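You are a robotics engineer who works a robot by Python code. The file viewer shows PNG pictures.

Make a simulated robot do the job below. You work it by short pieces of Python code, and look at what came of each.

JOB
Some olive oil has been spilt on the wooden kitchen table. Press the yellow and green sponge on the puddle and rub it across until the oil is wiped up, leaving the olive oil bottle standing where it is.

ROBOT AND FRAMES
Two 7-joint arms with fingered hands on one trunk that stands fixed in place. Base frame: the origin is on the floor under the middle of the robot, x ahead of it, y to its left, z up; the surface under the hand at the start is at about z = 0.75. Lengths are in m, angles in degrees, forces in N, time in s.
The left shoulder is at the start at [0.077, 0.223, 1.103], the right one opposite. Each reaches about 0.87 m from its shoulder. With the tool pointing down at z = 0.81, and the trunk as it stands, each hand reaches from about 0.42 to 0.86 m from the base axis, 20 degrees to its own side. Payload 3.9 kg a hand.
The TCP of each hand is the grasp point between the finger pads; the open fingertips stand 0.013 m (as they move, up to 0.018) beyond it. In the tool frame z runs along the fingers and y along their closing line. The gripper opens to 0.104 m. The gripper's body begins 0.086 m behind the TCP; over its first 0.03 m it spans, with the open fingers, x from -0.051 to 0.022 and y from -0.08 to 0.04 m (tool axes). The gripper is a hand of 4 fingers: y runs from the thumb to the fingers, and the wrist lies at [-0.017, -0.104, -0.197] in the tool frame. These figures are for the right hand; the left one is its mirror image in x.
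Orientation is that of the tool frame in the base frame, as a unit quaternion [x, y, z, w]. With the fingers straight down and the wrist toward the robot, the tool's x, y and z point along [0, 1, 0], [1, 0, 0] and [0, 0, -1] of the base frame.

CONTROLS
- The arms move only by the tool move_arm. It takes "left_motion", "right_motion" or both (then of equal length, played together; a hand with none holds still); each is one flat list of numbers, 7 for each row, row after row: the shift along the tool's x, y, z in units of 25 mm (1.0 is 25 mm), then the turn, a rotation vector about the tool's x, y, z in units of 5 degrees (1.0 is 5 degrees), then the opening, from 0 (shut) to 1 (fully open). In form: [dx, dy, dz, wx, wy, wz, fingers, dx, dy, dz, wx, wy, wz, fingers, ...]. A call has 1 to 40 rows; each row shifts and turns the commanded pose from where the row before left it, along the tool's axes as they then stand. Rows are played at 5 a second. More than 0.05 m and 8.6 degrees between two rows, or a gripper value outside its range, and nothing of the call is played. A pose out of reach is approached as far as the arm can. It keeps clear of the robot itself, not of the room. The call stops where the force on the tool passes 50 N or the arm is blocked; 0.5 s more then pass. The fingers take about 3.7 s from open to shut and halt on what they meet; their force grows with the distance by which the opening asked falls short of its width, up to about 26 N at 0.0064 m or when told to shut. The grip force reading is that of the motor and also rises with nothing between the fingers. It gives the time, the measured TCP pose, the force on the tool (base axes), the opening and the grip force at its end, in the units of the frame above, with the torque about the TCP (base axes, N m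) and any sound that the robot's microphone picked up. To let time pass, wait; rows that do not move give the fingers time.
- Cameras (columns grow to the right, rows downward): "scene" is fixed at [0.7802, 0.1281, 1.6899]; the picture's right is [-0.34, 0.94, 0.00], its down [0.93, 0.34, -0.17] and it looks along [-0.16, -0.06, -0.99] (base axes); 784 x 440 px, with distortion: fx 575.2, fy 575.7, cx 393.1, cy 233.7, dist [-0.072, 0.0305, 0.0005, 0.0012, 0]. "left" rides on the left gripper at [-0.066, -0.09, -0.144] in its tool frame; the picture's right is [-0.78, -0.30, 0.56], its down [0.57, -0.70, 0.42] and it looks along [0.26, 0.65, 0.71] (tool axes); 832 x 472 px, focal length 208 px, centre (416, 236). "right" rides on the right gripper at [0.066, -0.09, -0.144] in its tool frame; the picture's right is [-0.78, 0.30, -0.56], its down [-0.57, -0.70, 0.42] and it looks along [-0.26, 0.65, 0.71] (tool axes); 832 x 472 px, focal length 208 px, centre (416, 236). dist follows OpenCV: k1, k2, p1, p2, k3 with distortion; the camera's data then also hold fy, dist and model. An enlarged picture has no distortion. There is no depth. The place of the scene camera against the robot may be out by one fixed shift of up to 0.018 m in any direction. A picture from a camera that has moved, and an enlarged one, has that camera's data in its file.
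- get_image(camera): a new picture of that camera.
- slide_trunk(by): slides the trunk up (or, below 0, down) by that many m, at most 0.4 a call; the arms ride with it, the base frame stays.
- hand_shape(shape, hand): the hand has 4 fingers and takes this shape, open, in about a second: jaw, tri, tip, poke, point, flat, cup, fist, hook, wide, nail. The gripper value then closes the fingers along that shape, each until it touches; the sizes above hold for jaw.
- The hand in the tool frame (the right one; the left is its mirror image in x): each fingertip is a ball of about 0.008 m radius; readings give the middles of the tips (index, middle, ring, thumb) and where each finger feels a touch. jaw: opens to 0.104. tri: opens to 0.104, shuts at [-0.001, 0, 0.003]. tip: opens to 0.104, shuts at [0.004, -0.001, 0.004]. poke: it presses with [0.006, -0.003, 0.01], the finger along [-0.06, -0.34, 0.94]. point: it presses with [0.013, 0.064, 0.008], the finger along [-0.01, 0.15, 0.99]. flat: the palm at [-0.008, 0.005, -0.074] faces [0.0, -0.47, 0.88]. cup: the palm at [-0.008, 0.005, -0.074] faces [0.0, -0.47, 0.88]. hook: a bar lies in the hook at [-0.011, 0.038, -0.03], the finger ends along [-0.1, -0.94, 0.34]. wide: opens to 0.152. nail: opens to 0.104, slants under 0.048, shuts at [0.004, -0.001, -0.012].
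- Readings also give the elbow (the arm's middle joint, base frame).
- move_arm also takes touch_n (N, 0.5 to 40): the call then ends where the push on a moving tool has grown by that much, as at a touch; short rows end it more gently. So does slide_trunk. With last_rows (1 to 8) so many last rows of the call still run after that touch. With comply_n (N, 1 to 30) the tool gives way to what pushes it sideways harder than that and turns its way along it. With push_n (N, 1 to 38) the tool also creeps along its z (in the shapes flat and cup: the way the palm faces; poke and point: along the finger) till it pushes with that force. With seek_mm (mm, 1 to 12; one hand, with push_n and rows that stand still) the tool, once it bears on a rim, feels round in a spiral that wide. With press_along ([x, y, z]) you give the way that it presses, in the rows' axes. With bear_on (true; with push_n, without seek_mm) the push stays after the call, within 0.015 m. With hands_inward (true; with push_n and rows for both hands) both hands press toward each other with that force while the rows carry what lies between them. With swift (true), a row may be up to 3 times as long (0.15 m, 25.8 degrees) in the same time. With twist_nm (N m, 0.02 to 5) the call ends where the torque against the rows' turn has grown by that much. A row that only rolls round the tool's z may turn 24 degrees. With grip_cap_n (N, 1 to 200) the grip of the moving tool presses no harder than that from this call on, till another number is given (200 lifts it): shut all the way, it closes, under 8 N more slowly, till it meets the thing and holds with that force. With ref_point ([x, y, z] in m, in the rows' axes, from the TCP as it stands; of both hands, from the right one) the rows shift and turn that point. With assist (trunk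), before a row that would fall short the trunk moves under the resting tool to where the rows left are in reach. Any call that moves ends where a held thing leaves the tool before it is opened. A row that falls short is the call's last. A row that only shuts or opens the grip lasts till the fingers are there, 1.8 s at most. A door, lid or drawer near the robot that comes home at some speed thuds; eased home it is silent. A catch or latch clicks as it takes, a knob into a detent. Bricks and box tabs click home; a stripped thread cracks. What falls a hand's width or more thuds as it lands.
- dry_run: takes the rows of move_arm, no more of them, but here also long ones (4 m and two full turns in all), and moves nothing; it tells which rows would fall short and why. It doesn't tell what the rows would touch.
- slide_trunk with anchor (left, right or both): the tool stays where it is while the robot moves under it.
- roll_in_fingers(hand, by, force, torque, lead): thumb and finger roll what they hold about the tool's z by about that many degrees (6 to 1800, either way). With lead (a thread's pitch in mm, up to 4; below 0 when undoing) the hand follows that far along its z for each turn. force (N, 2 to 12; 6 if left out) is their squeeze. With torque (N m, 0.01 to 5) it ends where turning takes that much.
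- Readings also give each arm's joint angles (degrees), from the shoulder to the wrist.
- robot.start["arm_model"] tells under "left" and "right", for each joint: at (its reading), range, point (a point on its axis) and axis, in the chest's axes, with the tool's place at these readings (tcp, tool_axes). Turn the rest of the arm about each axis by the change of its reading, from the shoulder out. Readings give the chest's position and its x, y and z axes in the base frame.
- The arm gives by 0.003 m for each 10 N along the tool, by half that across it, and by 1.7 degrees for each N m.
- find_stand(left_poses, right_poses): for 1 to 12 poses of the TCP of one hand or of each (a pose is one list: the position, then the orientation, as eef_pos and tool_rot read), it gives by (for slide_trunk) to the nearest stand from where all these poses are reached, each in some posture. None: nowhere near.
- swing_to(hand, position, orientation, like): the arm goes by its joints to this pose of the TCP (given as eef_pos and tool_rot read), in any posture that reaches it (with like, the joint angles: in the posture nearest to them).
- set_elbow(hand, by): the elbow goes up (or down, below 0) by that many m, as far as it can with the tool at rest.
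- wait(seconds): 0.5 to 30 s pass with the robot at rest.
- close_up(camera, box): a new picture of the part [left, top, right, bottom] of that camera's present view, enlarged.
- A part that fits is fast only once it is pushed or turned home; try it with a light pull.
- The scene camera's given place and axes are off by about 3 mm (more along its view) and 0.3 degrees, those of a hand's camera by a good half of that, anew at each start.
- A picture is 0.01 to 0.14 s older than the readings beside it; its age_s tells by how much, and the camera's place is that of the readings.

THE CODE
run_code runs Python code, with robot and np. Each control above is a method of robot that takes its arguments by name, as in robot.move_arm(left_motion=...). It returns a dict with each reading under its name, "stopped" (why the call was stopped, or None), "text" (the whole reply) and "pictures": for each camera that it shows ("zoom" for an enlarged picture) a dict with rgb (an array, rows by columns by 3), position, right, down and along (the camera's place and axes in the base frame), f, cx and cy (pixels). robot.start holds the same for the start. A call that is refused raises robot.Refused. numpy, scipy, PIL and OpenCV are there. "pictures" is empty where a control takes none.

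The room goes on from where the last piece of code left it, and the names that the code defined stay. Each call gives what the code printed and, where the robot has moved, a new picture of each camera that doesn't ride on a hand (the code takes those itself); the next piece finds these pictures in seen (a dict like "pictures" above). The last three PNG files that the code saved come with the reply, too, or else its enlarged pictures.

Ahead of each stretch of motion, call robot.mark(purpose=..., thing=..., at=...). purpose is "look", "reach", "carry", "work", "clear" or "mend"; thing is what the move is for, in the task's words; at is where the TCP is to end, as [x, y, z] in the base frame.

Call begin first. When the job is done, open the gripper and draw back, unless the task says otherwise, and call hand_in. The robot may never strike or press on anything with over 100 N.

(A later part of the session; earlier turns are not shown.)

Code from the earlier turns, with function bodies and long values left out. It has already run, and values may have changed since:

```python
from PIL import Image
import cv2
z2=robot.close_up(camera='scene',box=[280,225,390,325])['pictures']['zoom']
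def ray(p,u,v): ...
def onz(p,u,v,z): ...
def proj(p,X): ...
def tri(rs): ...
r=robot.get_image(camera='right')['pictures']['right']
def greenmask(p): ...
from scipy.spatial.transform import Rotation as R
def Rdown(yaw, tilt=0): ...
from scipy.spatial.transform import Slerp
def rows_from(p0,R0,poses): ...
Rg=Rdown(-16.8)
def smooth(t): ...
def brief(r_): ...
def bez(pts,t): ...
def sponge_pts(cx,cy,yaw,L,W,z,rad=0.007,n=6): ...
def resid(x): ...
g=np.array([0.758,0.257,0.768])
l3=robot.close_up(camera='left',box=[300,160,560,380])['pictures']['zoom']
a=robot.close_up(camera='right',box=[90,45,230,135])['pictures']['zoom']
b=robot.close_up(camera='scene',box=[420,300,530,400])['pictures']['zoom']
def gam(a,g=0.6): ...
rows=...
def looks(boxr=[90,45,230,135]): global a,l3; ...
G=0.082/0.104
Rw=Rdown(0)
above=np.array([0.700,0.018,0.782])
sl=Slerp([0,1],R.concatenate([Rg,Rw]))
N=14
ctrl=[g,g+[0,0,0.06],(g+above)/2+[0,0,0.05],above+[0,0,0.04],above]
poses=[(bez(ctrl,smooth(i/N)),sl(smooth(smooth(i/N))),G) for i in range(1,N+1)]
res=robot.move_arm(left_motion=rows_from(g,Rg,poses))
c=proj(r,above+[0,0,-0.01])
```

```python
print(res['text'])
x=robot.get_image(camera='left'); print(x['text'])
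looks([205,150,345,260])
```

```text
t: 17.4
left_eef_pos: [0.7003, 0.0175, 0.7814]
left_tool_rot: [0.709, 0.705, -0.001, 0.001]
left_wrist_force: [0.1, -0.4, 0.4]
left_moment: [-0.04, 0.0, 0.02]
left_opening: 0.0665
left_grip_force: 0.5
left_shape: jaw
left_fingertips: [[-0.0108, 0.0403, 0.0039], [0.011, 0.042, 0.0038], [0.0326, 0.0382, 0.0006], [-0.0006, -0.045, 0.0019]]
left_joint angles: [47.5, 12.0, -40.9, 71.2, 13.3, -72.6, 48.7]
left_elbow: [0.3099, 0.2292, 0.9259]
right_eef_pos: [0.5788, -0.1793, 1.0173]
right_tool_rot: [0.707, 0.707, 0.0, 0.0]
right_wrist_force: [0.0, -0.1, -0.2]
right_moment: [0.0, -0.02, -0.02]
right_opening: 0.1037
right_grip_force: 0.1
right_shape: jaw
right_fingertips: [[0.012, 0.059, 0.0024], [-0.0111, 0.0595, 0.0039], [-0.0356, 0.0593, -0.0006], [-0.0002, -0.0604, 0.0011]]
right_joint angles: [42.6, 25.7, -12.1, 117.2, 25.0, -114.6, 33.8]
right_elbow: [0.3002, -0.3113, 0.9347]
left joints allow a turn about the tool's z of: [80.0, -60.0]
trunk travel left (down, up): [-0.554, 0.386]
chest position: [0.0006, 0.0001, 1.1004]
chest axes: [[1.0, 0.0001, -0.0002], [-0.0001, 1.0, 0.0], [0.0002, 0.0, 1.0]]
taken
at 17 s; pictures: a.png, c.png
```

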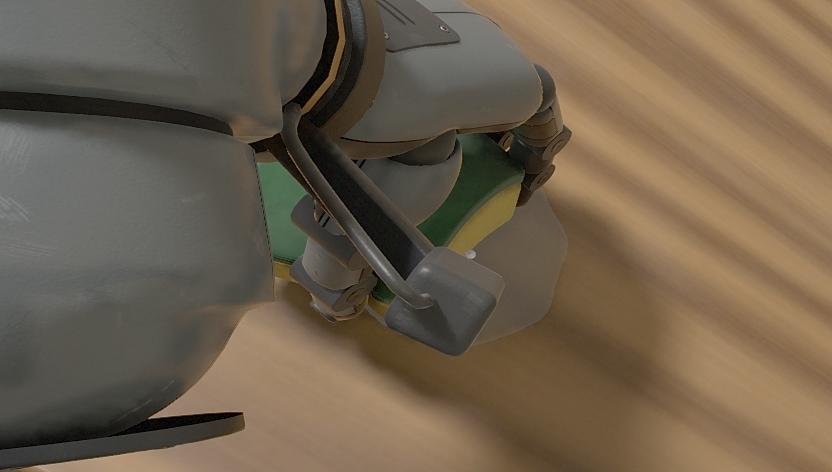

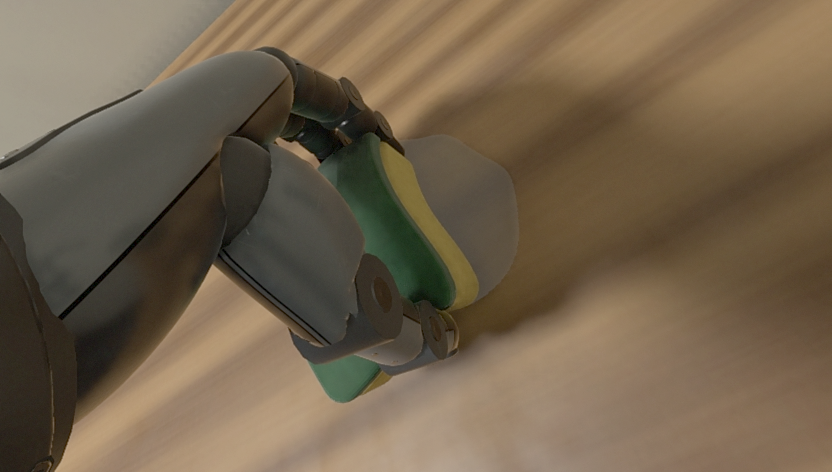

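```python
dn=np.array([0.700,0.018,0.770])
robot.mark(purpose='work',thing='sponge on the olive oil puddle',at=list(dn))
N=4
poses=[(above+(dn-above)*i/N,Rw,G) for i in range(1,N+1)]
res=robot.move_arm(left_motion=rows_from(above,Rw,poses),grip_cap_n=6,touch_n=4); brief(res)
looks([205,150,345,260])
```

```text
stopped None
t 18.7
left_eef_pos [0.7011, 0.0175, 0.7716]
left_tool_rot [0.709, 0.705, -0.001, 0.001]
left_wrist_force [0.3, -0.5, 0.5]
left_moment [0.0, 0.02, -0.02]
left_opening 0.0665
left_grip_force 0.8
left_fingertips [[-0.0108, 0.0403, 0.0039], [0.011, 0.042, 0.0038], [0.0326, 0.0382, 0.0006], [-0.0006, -0.045, 0.0019]]
left_joint angles [47.0, 11.7, -41.4, 70.0, 12.7, -71.0, 49.0]
right_eef_pos [0.5788, -0.1793, 1.0173]
chest position [0.0006, 0.0001, 1.1004]
at 19 s; pictures: scene, a.png, c.png
```

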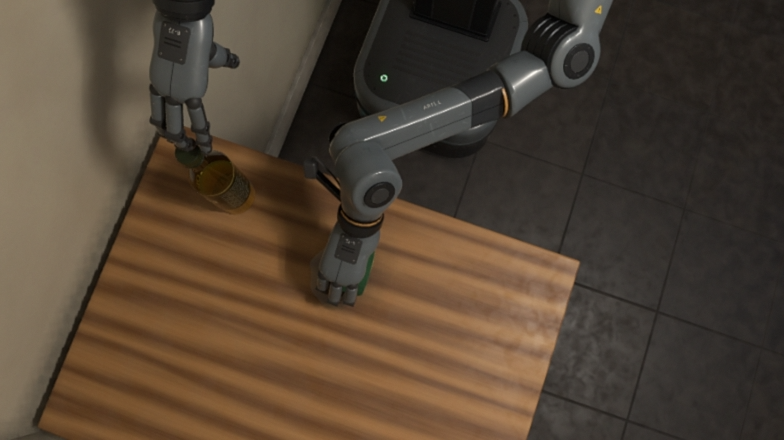

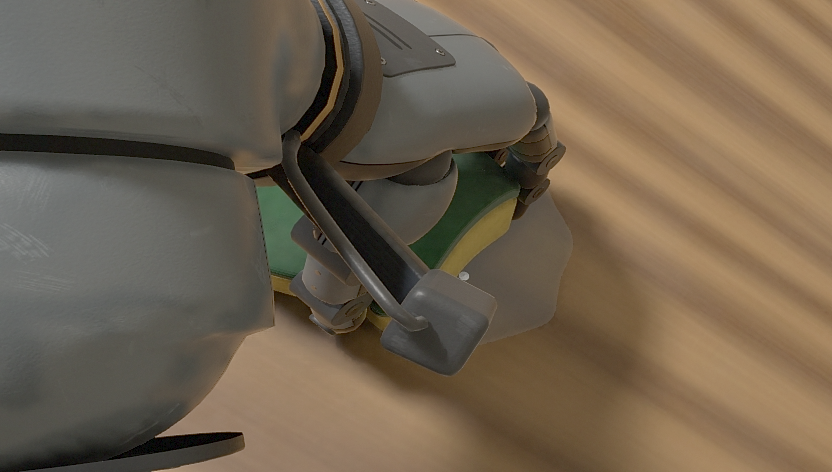

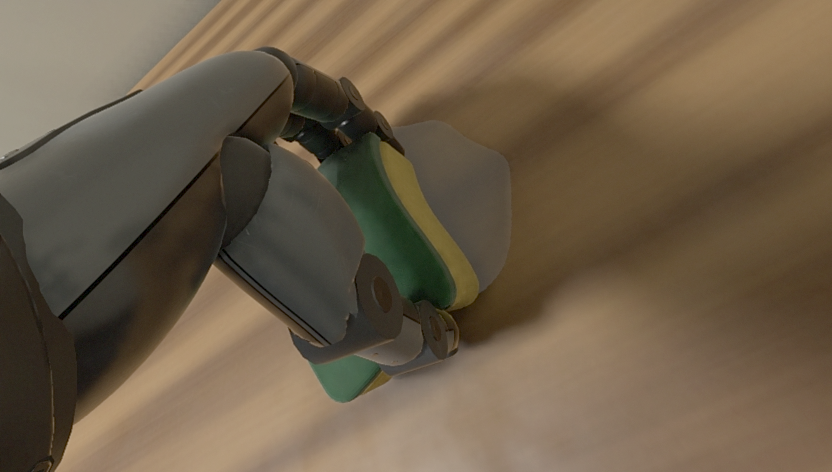

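```python
robot.mark(purpose='mend',thing='yellow and green sponge',at=list(dn))
G=0.087/0.104
res=robot.move_arm(left_motion=[0,0,0,0,0,0,G]*3,grip_cap_n=6); brief(res); print(res.get('left_mean force'))
looks([205,150,345,260])
```

```text
stopped None
t 20.2
left_eef_pos [0.7012, 0.0174, 0.7719]
left_tool_rot [0.709, 0.705, -0.001, 0.001]
left_wrist_force [0.2, 0.1, -0.2]
left_moment [-0.02, 0.02, 0.02]
left_opening 0.0894
left_grip_force 5.5
left_fingertips [[-0.0111, 0.0508, 0.0037], [0.0108, 0.0531, 0.004], [0.0346, 0.049, 0.0001], [-0.0005, -0.0522, 0.0028]]
left_joint angles [47.0, 11.7, -41.4, 70.0, 12.8, -71.0, 49.0]
right_eef_pos [0.5788, -0.1793, 1.0173]
chest position [0.0006, 0.0, 1.1004]
[0.02, -0.21, -0.31]
at 20 s; pictures: scene, a.png, c.png
```

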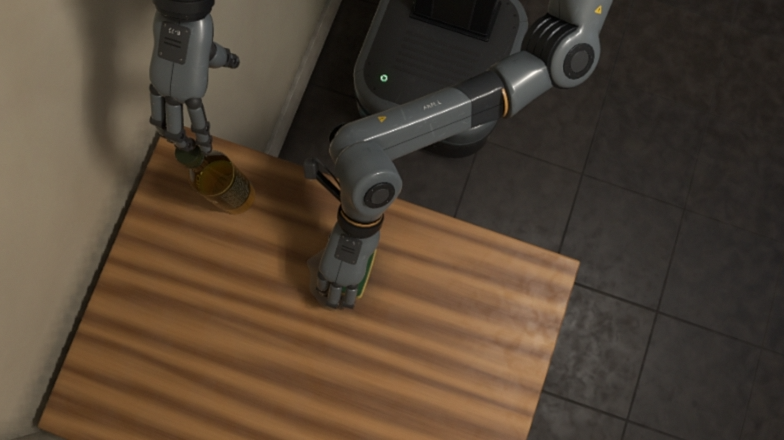

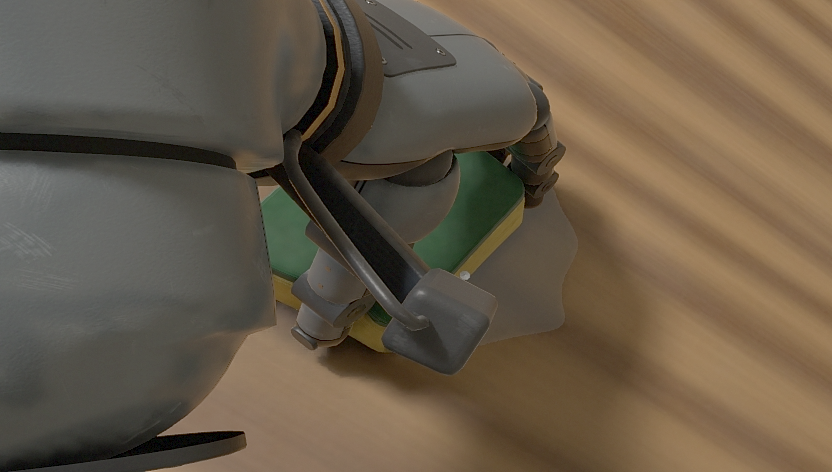

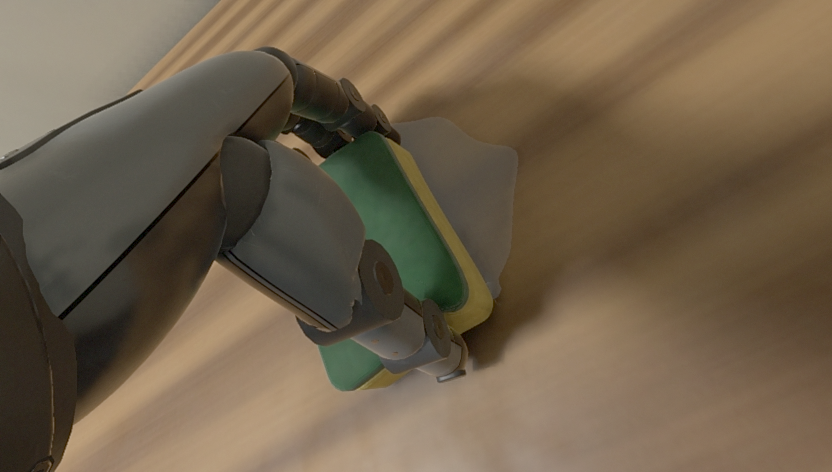

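```python
robot.mark(purpose='work',thing='sponge on the olive oil puddle',at=[0.765,0.018,0.767])
def stroke(p,q,n): 
    p=np.array(p,float);q=np.array(q,float)
    return [p+(q-p)*(0.5-0.5*np.cos(np.pi*i/n)) for i in range(1,n+1)]
pts=[dn]*4+stroke(dn,dn+[0.065,0,0],7)
res=robot.move_arm(left_motion=rows_from(dn,Rw,[(p,Rw,G) for p in pts]),push_n=4); brief(res); print(res['text'][:300])
looks([215,135,355,255])
```

```text
stopped None
t 23.0
left_eef_pos [0.765, 0.0164, 0.7633]
left_tool_rot [0.708, 0.706, -0.001, 0.0]
left_wrist_force [-1.3, 0.3, 2.6]
left_moment [0.05, 0.07, -0.01]
left_opening 0.083
left_grip_force 0.0
left_fingertips [[-0.0112, 0.0486, 0.0037], [0.0107, 0.0499, 0.0047], [0.0327, 0.0451, -0.0001], [-0.0004, -0.0545, 0.002]]
left_joint angles [61.2, 4.6, -41.8, 40.5, 19.3, -57.6, 44.7]
right_eef_pos [0.5784, -0.1794, 1.0175]
chest position [0.0001, 0.0, 1.1004]
t: 23.0
left_eef_pos: [0.765, 0.0164, 0.7633]
left_tool_rot: [0.708, 0.706, -0.001, 0.0]
left_wrist_force: [-1.3, 0.3, 2.6]
left_moment: [0.05, 0.07, -0.01]
left_opening: 0.083
left_grip_force: 0.0
left_shape: jaw
left_fingertips: [[-0.0112, 0.0486, 0.0037], [0.0107, 0.0499, 0.0047], [0.0327, 0.0451
at 23 s; pictures: scene, a.png, c.png
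```

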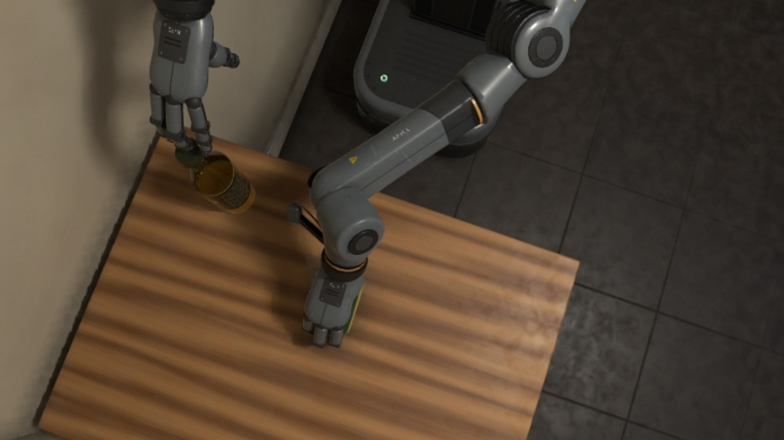

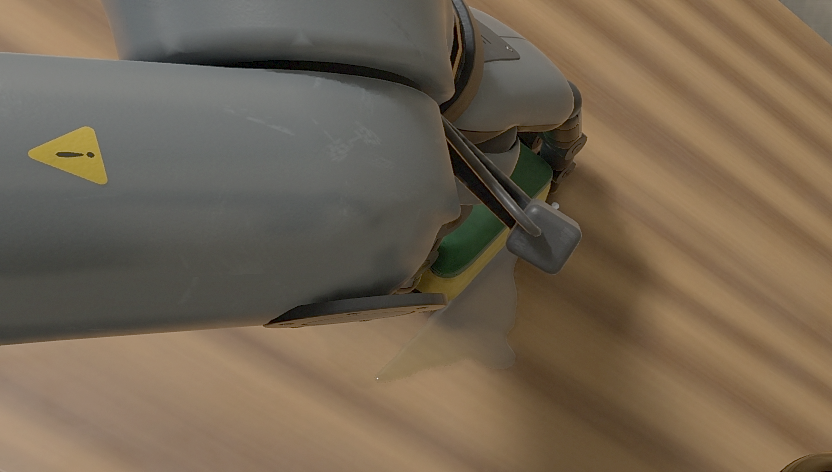

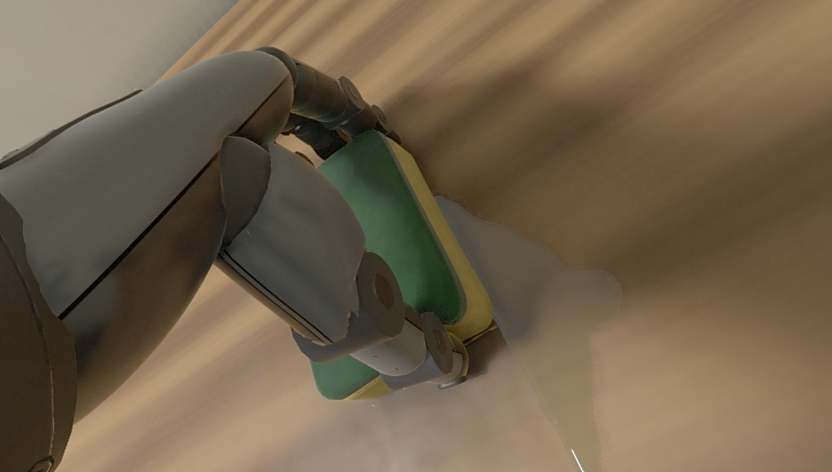

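```python
def ortho(p,x0=0.60,x1=0.86,y0=-0.12,y1=0.14,z=0.748,res_=0.0004,grid=True):
    xs=np.arange(x0,x1,res_);ys=np.arange(y0,y1,res_)
    Y,X=np.meshgrid(ys,xs)
    d=np.stack([X,Y,np.full_like(X,z)],-1)-p['position']
    zz=d@p['along'];x=d@p['right']/zz;y=d@p['down']/zz
    if 'dist' in p:
        k1,k2,p1,p2,k3=p['dist']; r2=x*x+y*y; c=1+k1*r2+k2*r2*r2
        x,y=x*c+2*p1*x*y+p2*(r2+2*x*x),y*c+p1*(r2+2*y*y)+2*p2*x*y
    u=p['cx']+p['f']*x;v=p['cy']+p.get('fy',p['f'])*y
    u[zz<=0]=-10
    im=cv2.remap(p['rgb'],u.astype(np.float32),v.astype(np.float32),cv2.INTER_CUBIC)
    im=gam(im,0.7).copy()
    if grid:
        for xx in np.arange(np.ceil(x0/0.02)*0.02,x1,0.02):
            i=int((xx-x0)/res_);cv2.line(im,(0,i),(8,i),(255,255,255));cv2.putText(im,'%.2f'%xx,(10,i+4),0,0.35,(255,255,255))
        for yy in np.arange(np.ceil(y0/0.02)*0.02,y1,0.02):
            i=int((yy-y0)/res_);cv2.line(im,(i,0),(i,8),(255,255,255));cv2.putText(im,'%.2f'%yy,(i-15,20),0,0.35,(255,255,255))
    return im
lf=robot.get_image(camera='left')['pictures']['left']
Image.fromarray(np.hstack([ortho(lf),ortho(a)])).save('o.png')
```

```text
at 23 s; pictures: o.png
```

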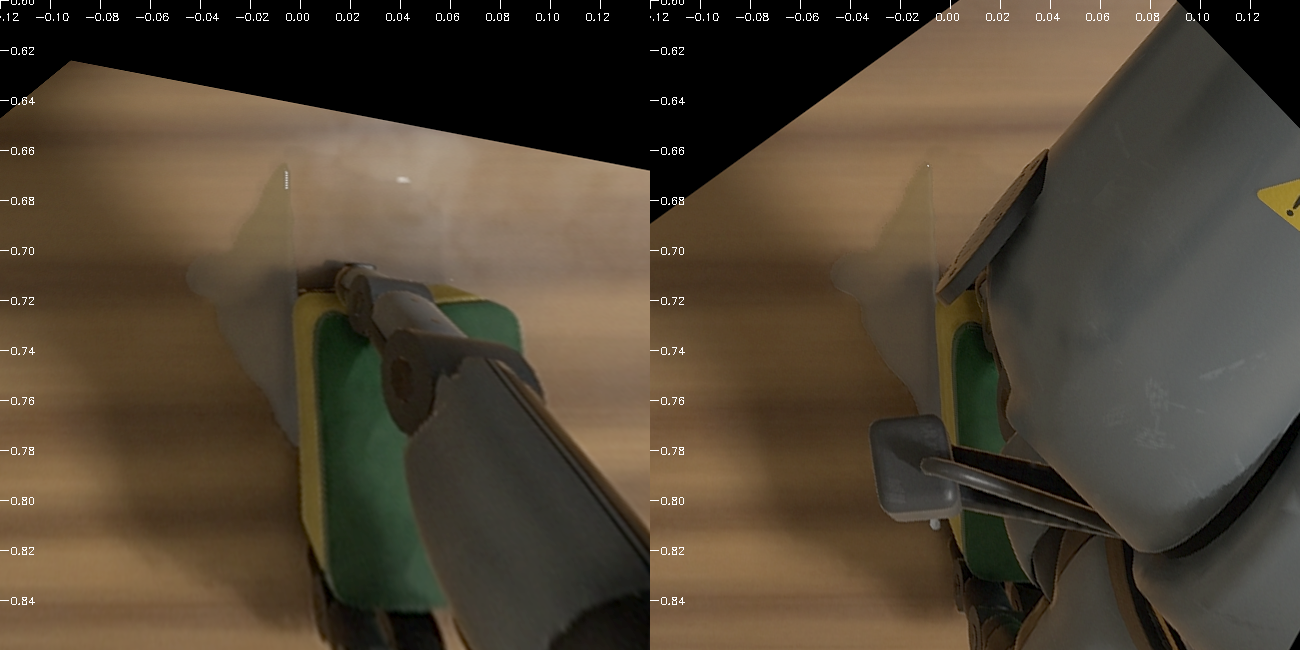

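```python
from scipy.interpolate import CubicSpline, PchipInterpolator
def path(way,step=0.009):
    way=np.array(way,float); d=np.r_[0,np.cumsum(np.linalg.norm(np.diff(way,axis=0),axis=1))]
    f=PchipInterpolator(d,way); P=f(np.linspace(0,d[-1],1000)); sarc=np.r_[0,np.cumsum(np.linalg.norm(np.diff(P,axis=0),axis=1))]
    n=int(np.ceil(sarc[-1]/step))+1; w=np.ones(n); w[0]=w[-1]=0.5; t=np.cumsum(w)/w.sum()*sarc[-1]
    return np.stack([np.interp(t,sarc,P[:,k]) for k in range(way.shape[1])],1)
zc=0.7633
cur=np.array([0.765,0.0164,zc])
way=[[0.765,0.0164],[0.762,-0.002],[0.745,-0.012],[0.695,-0.012],[0.680,-0.026],[0.695,-0.040],[0.755,-0.040]]
pts=[np.r_[p,zc] for p in path(way)]
print(len(pts))
rows=rows_from(cur,Rw,[(p,Rw,G) for p in pts])
d=robot.dry_run(left_motion=rows)['text'];print(d)
if d.startswith('every'):
    robot.mark(purpose='work',thing='sponge on the olive oil puddle',at=list(pts[-1]))
    res=robot.move_arm(left_motion=rows,push_n=3.5); brief(res)
    looks([225,140,375,270])
    lf=robot.get_image(camera='left')['pictures']['left']
    sz=robot.close_up(camera='scene',box=[260,210,420,350])['pictures']['zoom']
    Image.fromarray(np.hstack([ortho(lf),ortho(sz)])).save('o.png')
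```

```text
23
every row is in reach
left fingertips at the last pose, as now bent (base frame): [[0.803, -0.05, 0.758], [0.805, -0.028, 0.758], [0.8, -0.006, 0.762], [0.701, -0.039, 0.76]]
stopped None
t 28.0
left_eef_pos [0.7542, -0.0408, 0.7623]
left_tool_rot [0.707, 0.707, 0.001, 0.002]
left_wrist_force [-2.1, 0.9, 3.8]
left_moment [0.04, -0.05, 0.06]
left_opening 0.0829
left_grip_force 0.6
left_fingertips [[-0.0112, 0.0486, 0.0037], [0.0115, 0.0489, 0.0041], [0.0327, 0.0451, -0.0001], [-0.0004, -0.0545, 0.002]]
left_joint angles [66.1, -3.5, -43.1, 30.5, 17.6, -55.3, 48.8]
right_eef_pos [0.5776, -0.1786, 1.0184]
chest position [0.0001, 0.0002, 1.1017]
at 28 s; pictures: scene, a.png, c.png, o.png
```

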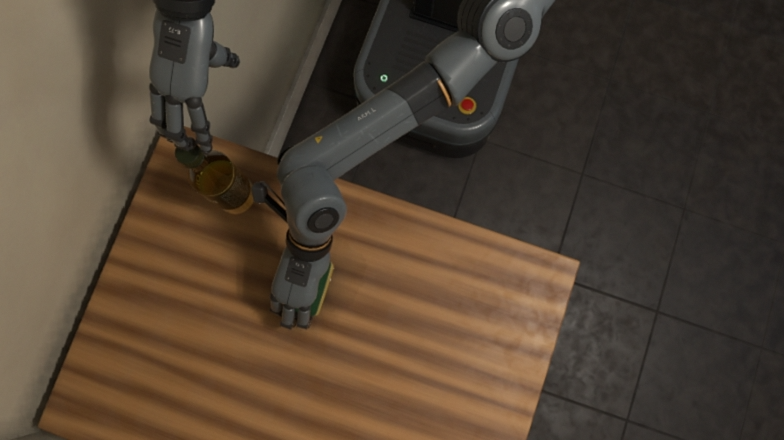

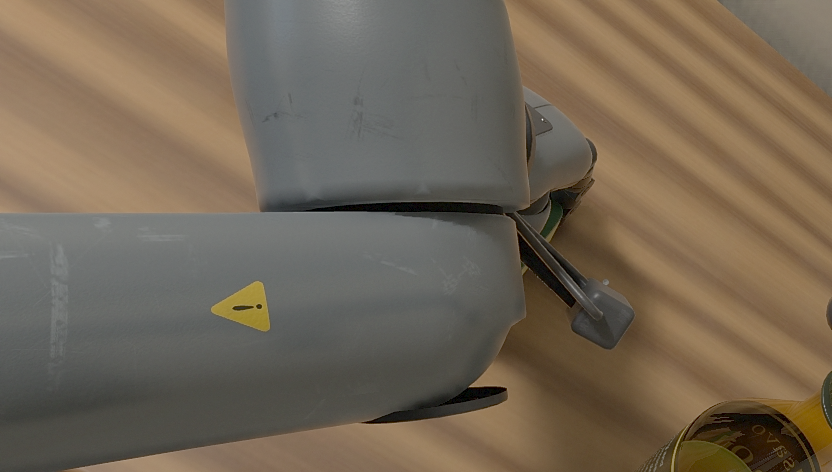

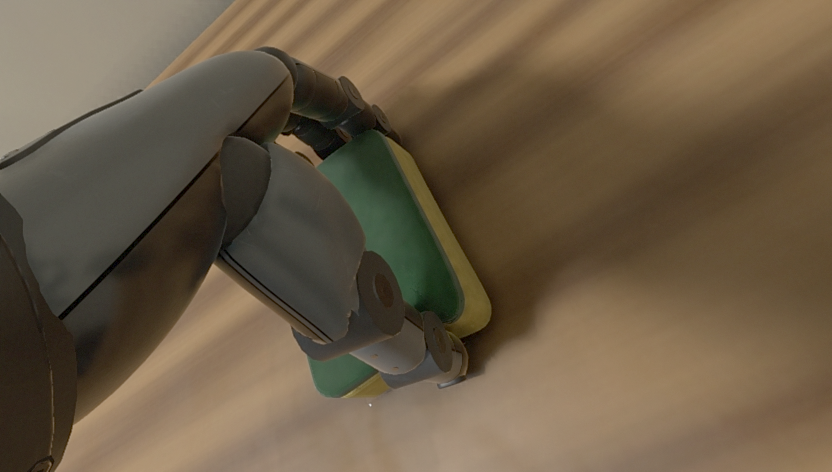

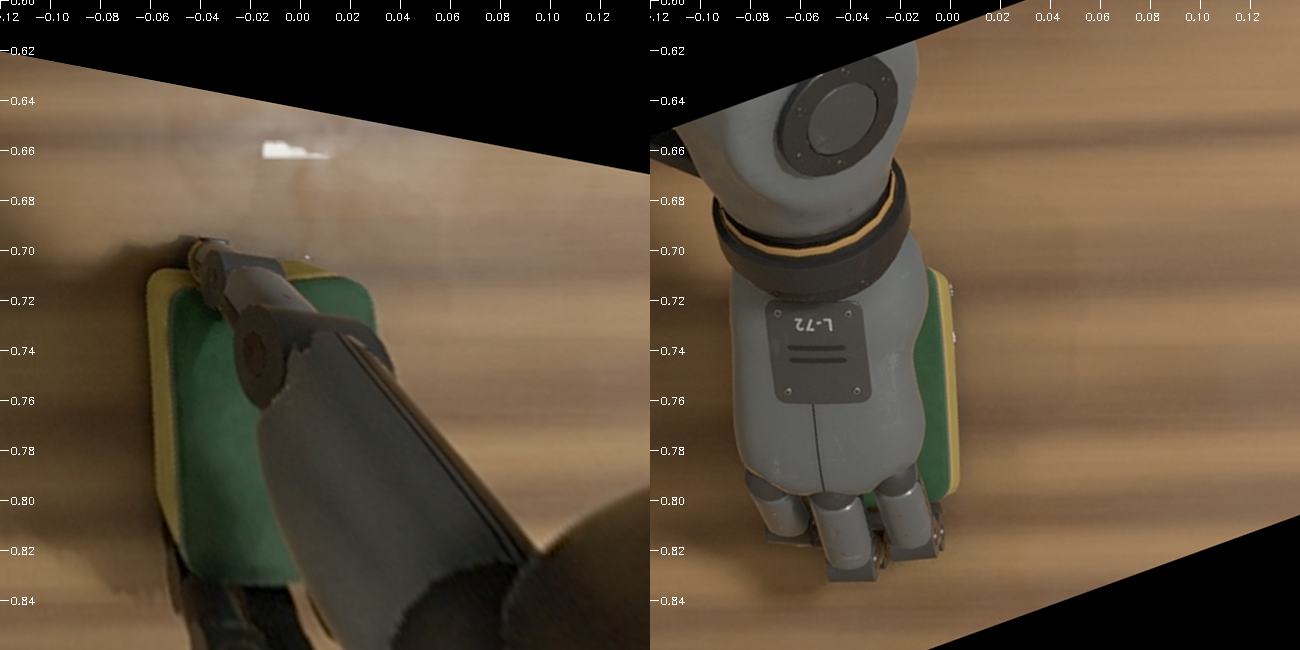

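```python
c=proj(lf,[0.68,0.0,0.748]);print(c)
lz3=robot.close_up(camera='left',box=[250,340,520,472])['pictures']['zoom']
Image.fromarray(lz3['rgb']).save('a.png')
z3=robot.close_up(camera='scene',box=[280,225,390,325])['pictures']['zoom']
def chroma(p):
    x=cv2.GaussianBlur(p['rgb'].astype(np.float32),(0,0),2)+1
    return np.log(x[...,2]/x[...,1]),np.log(x[...,0]/x[...,1])
def cview(p,ref=None):
    b_,r_=chroma(p)
    f=lambda v,sg:np.clip(128+(v-np.median(v))*sg,0,255).astype(np.uint8)
    return np.vstack([f(b_,900),f(r_,2000)])
Image.fromarray(z3['rgb']).save('b.png')
Image.fromarray(np.hstack([cview(z2),cview(z3)])).save('c.png')
```

```text
[417.1435 398.0907]
at 28 s; pictures: a.png, b.png, c.png
```

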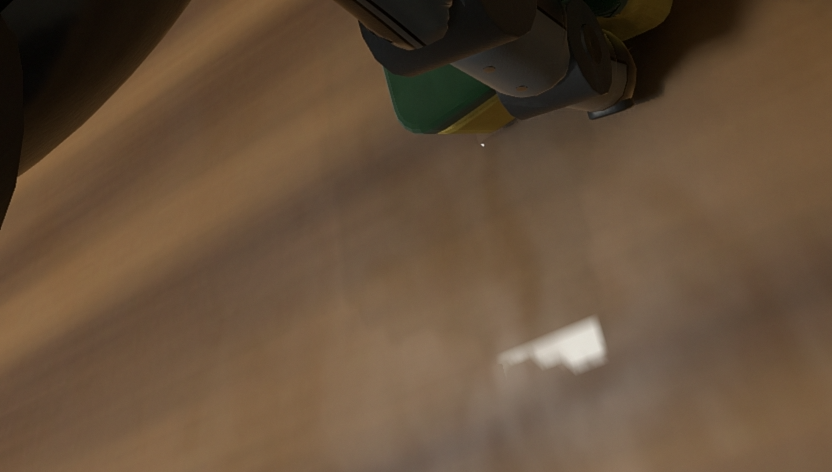

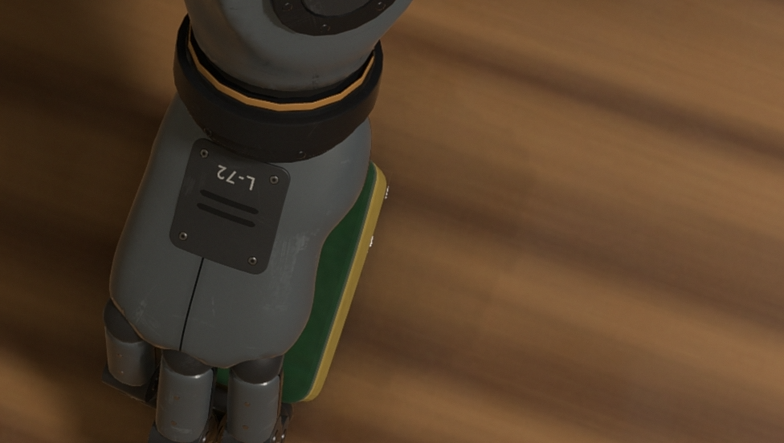

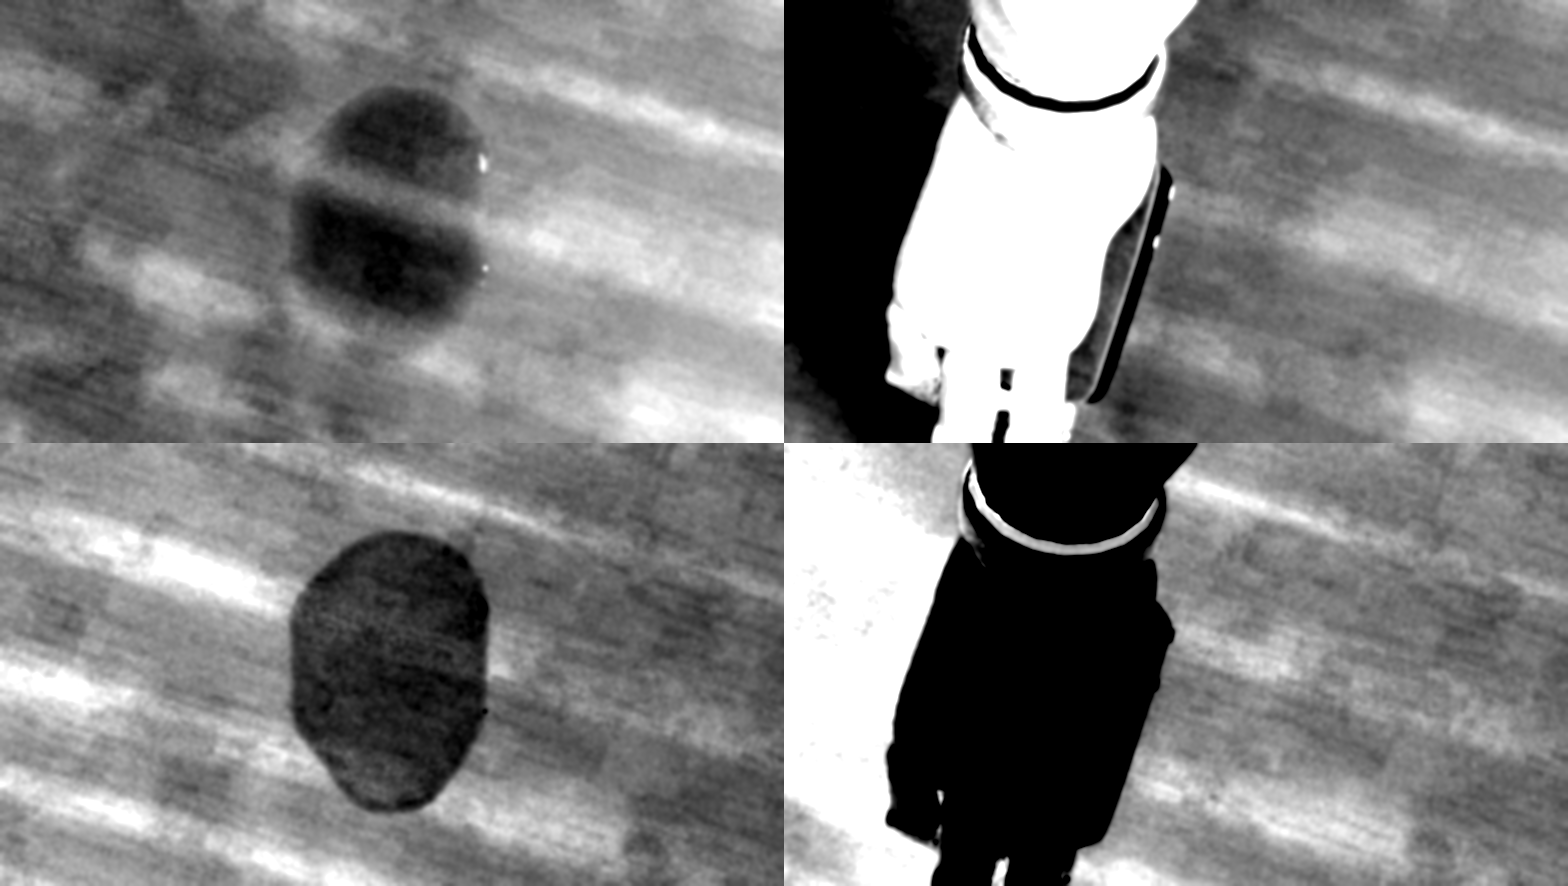

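```python
zc=0.7623
cur=np.array([0.755,-0.040,zc])
way=[[0.755,-0.040],[0.690,-0.040],[0.677,-0.031],[0.690,-0.021],[0.750,-0.021],[0.763,-0.011],[0.750,0.000],[0.688,0.000],[0.675,0.011],[0.688,0.023],[0.765,0.023]]
pts=[np.r_[p,zc] for p in path(way,0.0102)]
print(len(pts))
rows=rows_from(cur,Rw,[(p,Rw,G) for p in pts])
d=robot.dry_run(left_motion=rows)['text'];print(d)
if d.startswith('every'):
    robot.mark(purpose='work',thing='sponge on the olive oil puddle',at=list(pts[-1]))
    res=robot.move_arm(left_motion=rows,push_n=3.5); brief(res)
    lf=robot.get_image(camera='left')['pictures']['left']
    sz=robot.close_up(camera='scene',box=[260,210,420,350])['pictures']['zoom']
    looks([215,135,355,255])
    lz3=robot.close_up(camera='left',box=[280,280,660,472])['pictures']['zoom']
    Image.fromarray(lz3['rgb']).save('c.png')
    Image.fromarray(np.hstack([ortho(lf),ortho(sz)])).save('o.png')
```

```text
38
every row is in reach
left fingertips at the last pose, as now bent (base frame): [[0.813, 0.013, 0.757], [0.814, 0.035, 0.757], [0.81, 0.057, 0.761], [0.711, 0.024, 0.759]]
stopped None
t 36.1
left_eef_pos [0.765, 0.0242, 0.7626]
left_tool_rot [0.707, 0.707, 0.001, 0.001]
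left_wrist_force [-1.5, 0.2, 2.7]
left_moment [0.0, 0.01, 0.0]
left_opening 0.0829
left_grip_force 0.8
left_fingertips [[-0.0112, 0.0486, 0.0037], [0.0108, 0.0489, 0.003], [0.0327, 0.0451, -0.0001], [0.0003, -0.0528, 0.0022]]
left_joint angles [59.5, 3.7, -37.0, 41.3, 15.3, -58.2, 42.6]
right_eef_pos [0.578, -0.1783, 1.0182]
chest position [0.0005, 0.0005, 1.1017]
at 36 s; pictures: scene, a.png, c.png, o.png
```

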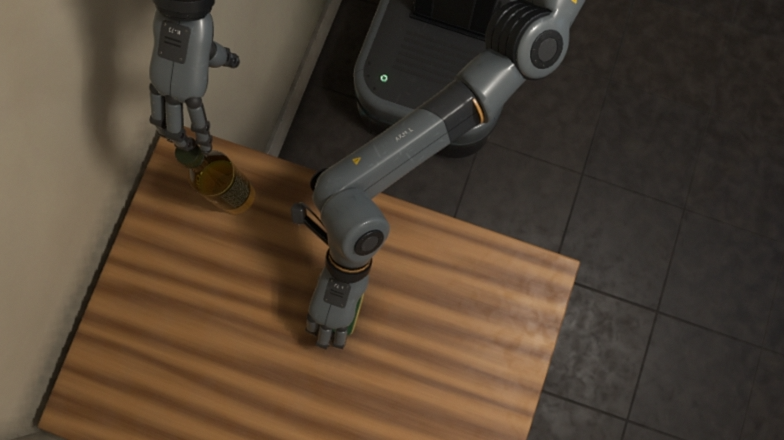

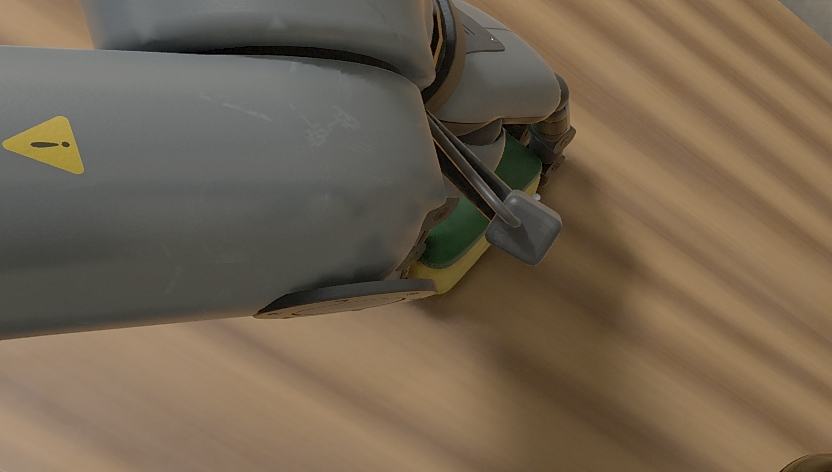

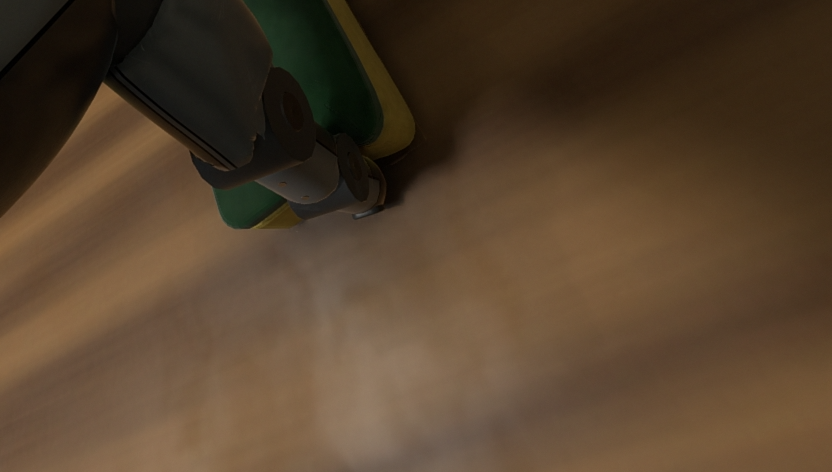

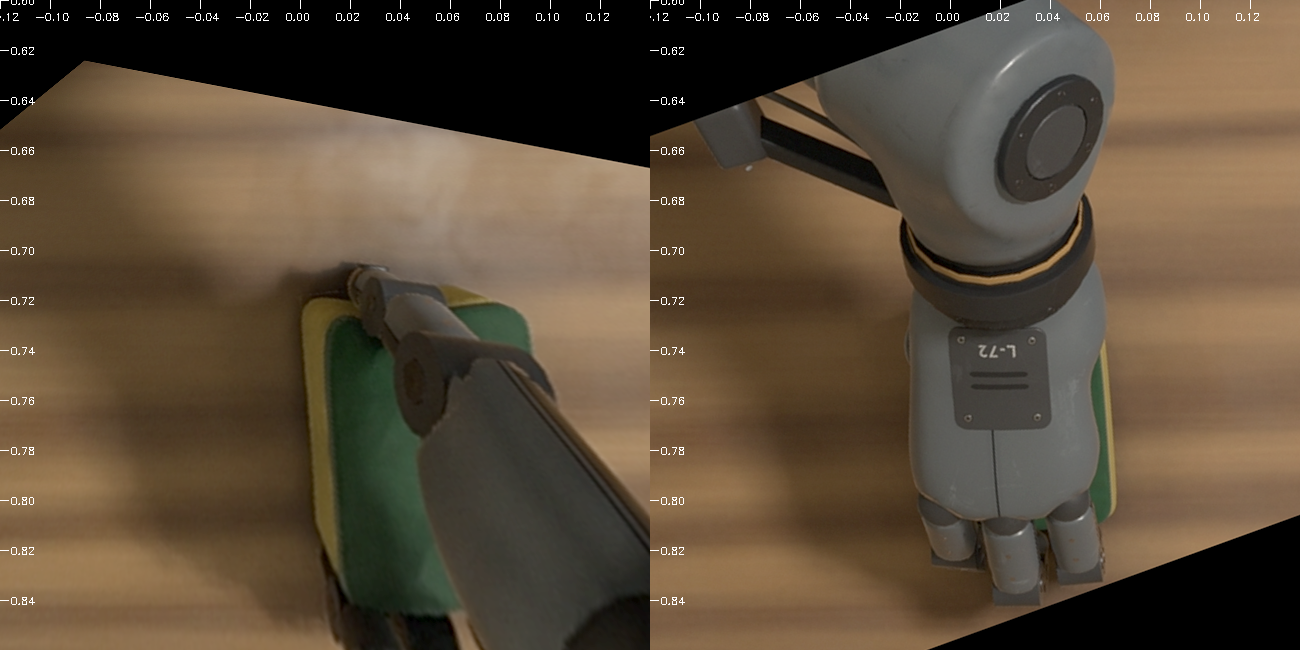

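```python
e1=robot.close_up(camera='left',box=[385,215,505,310])['pictures']['zoom']
e2=robot.close_up(camera='scene',box=[320,260,410,350])['pictures']['zoom']
Image.fromarray(gam(e1['rgb'],0.5)).save('a.png');Image.fromarray(gam(e2['rgb'],0.8)).save('b.png')
```

```text
at 36 s; pictures: a.png, b.png
```

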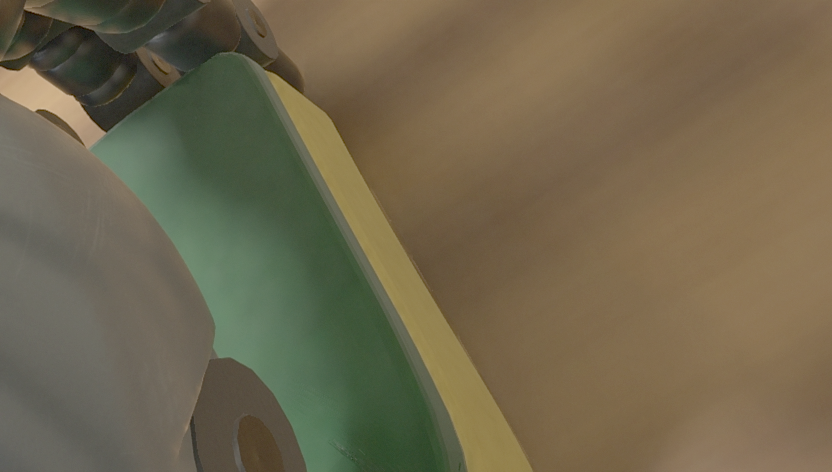

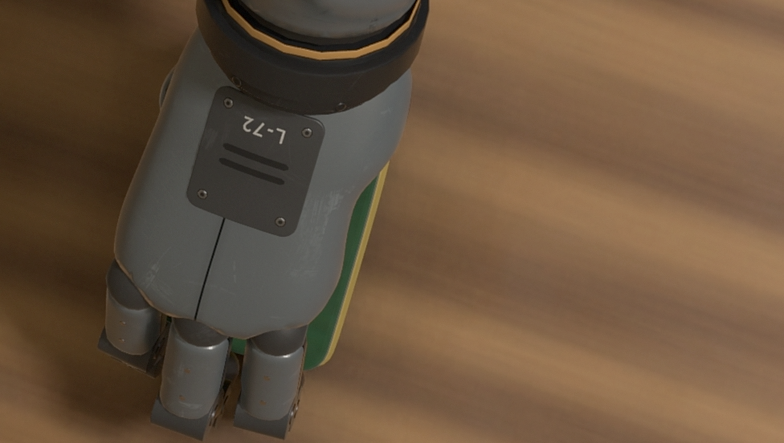

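```python
cur=np.array(res['left_eef_pos'])
mid=np.array([0.762,0.135,0.80]);Rm=Rdown(-8)
sl=Slerp([0,1],R.concatenate([Rw,Rm]))
up=cur+[0,0,0.009]
poses=[(cur+[0,0,dz],Rw,G) for dz in (0.0015,0.0035,0.006,0.009)]
N=8
for i in range(1,N+1):
    t=0.25*i/N+0.75*smooth(i/N)
    poses.append((bez([up,up+[0,0,0.025],[0.764,0.06,0.80],mid],t),sl(smooth(t)),G))
robot.mark(purpose='carry',thing='yellow and green sponge',at=[0.758,0.257,0.769])
res=robot.move_arm(left_motion=rows_from(cur,Rw,poses)); brief(res)
lf=robot.get_image(camera='left')['pictures']['left']
z3=robot.close_up(camera='scene',box=[280,225,390,325])['pictures']['zoom']
r3=robot.close_up(camera='right',box=[200,155,360,260])['pictures']['zoom']
Image.fromarray(gam(lf['rgb'],0.8)).save('a.png');Image.fromarray(np.vstack([z3['rgb'],z2['rgb']])).save('b.png');Image.fromarray(gam(r3['rgb'],0.8)).save('c.png')
```

```text
stopped None
t 39.0
left_eef_pos [0.7624, 0.1346, 0.797]
left_tool_rot [0.755, 0.656, 0.0, 0.002]
left_wrist_force [0.1, -0.2, -0.8]
left_moment [-0.02, 0.02, 0.01]
left_opening 0.0833
left_grip_force 0.3
left_fingertips [[-0.0112, 0.0486, 0.0037], [0.0112, 0.0501, 0.0035], [0.0327, 0.0451, -0.0001], [0.0003, -0.0528, 0.0022]]
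left_joint angles [50.9, 19.3, -30.1, 61.8, 26.5, -63.8, 23.9]
right_eef_pos [0.58, -0.1778, 1.0163]
chest position [0.0003, 0.0003, 1.1014]
at 39 s; pictures: scene, a.png, b.png, c.png
```

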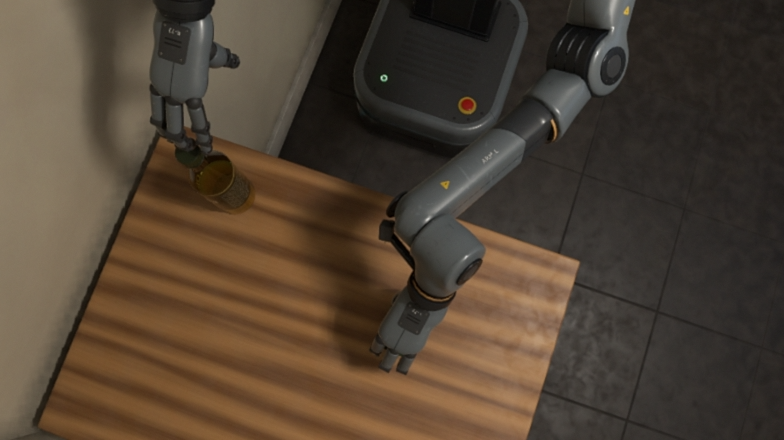

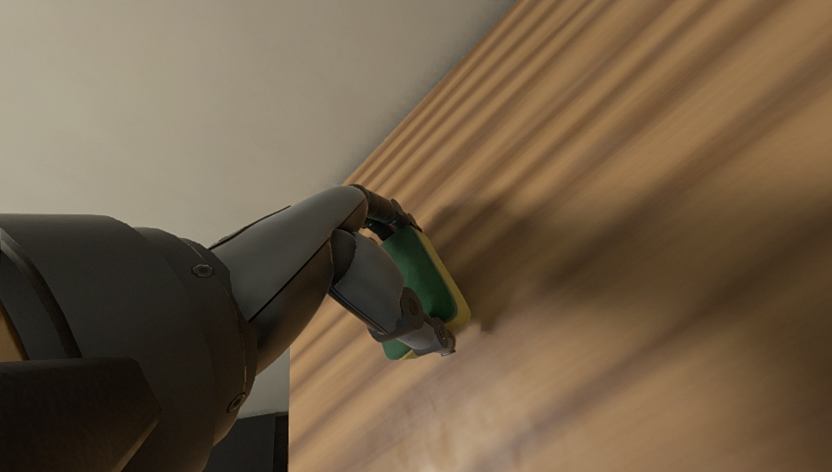

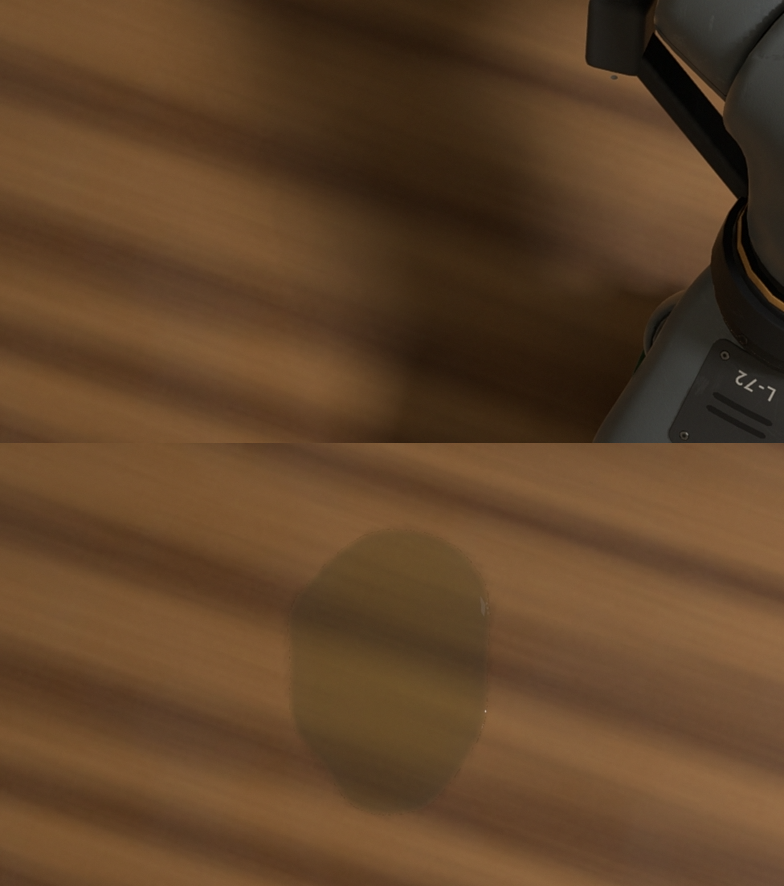

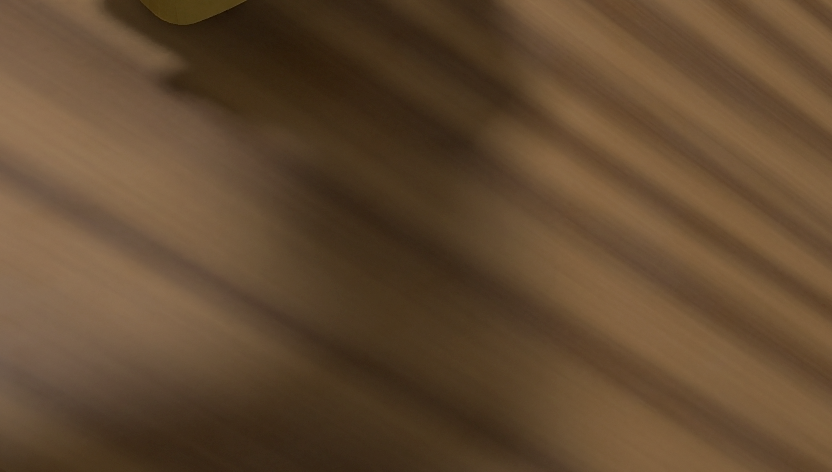

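```python
cur=np.array(res['left_eef_pos'])
home=np.array([0.758,0.256,0.7665]);Rh=Rdown(-18)
sl=Slerp([0,1],R.concatenate([Rm,Rh]))
N=10
poses=[(bez([cur,[0.760,0.22,0.80],[0.758,0.256,0.80],home],smooth(i/N)),sl(smooth(min(1,i/(N-2)))),G) for i in range(1,N+1)]
robot.mark(purpose='carry',thing='yellow and green sponge',at=list(home))
res=robot.move_arm(left_motion=rows_from(cur,Rm,poses)); brief(res)
z3=robot.close_up(camera='scene',box=[280,225,390,325])['pictures']['zoom']
r3=robot.close_up(camera='right',box=[230,175,340,240])['pictures']['zoom']
def ratio(p,q,k=600):
    f=lambda x:np.log(cv2.GaussianBlur(x['rgb'].astype(np.float32),(0,0),1.5)+1)
    d=f(p)-f(q); d-=np.median(d,axis=(0,1)); return np.clip(128+k*d,0,255).astype(np.uint8)
Image.fromarray(np.vstack([z3['rgb'],ratio(z3,z2,900)])).save('b.png')
a=robot.close_up(camera='right',box=[90,45,230,135])['pictures']['zoom']
Image.fromarray(gam(a['rgb'])).save('a.png')
l4=robot.close_up(camera='left',box=[530,30,832,200])['pictures']['zoom']
Image.fromarray(np.vstack([gam(r3['rgb'],0.8),gam(l4['rgb'],0.8)])).save('c.png')
```

```text
stopped None
t 41.5
left_eef_pos [0.7591, 0.2548, 0.7685]
left_tool_rot [0.809, 0.587, 0.001, 0.0]
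left_wrist_force [0.4, -0.3, 0.2]
left_moment [-0.02, 0.03, -0.01]
left_opening 0.0833
left_grip_force 0.0
left_fingertips [[-0.0112, 0.0486, 0.0037], [0.0112, 0.0501, 0.0035], [0.0327, 0.0451, -0.0001], [0.0003, -0.0528, 0.0022]]
left_joint angles [47.1, 28.8, -23.5, 58.3, 43.6, -58.7, -2.8]
right_eef_pos [0.5799, -0.1778, 1.0163]
chest position [0.0002, 0.0004, 1.1014]
at 41 s; pictures: scene, b.png, a.png, c.png
```

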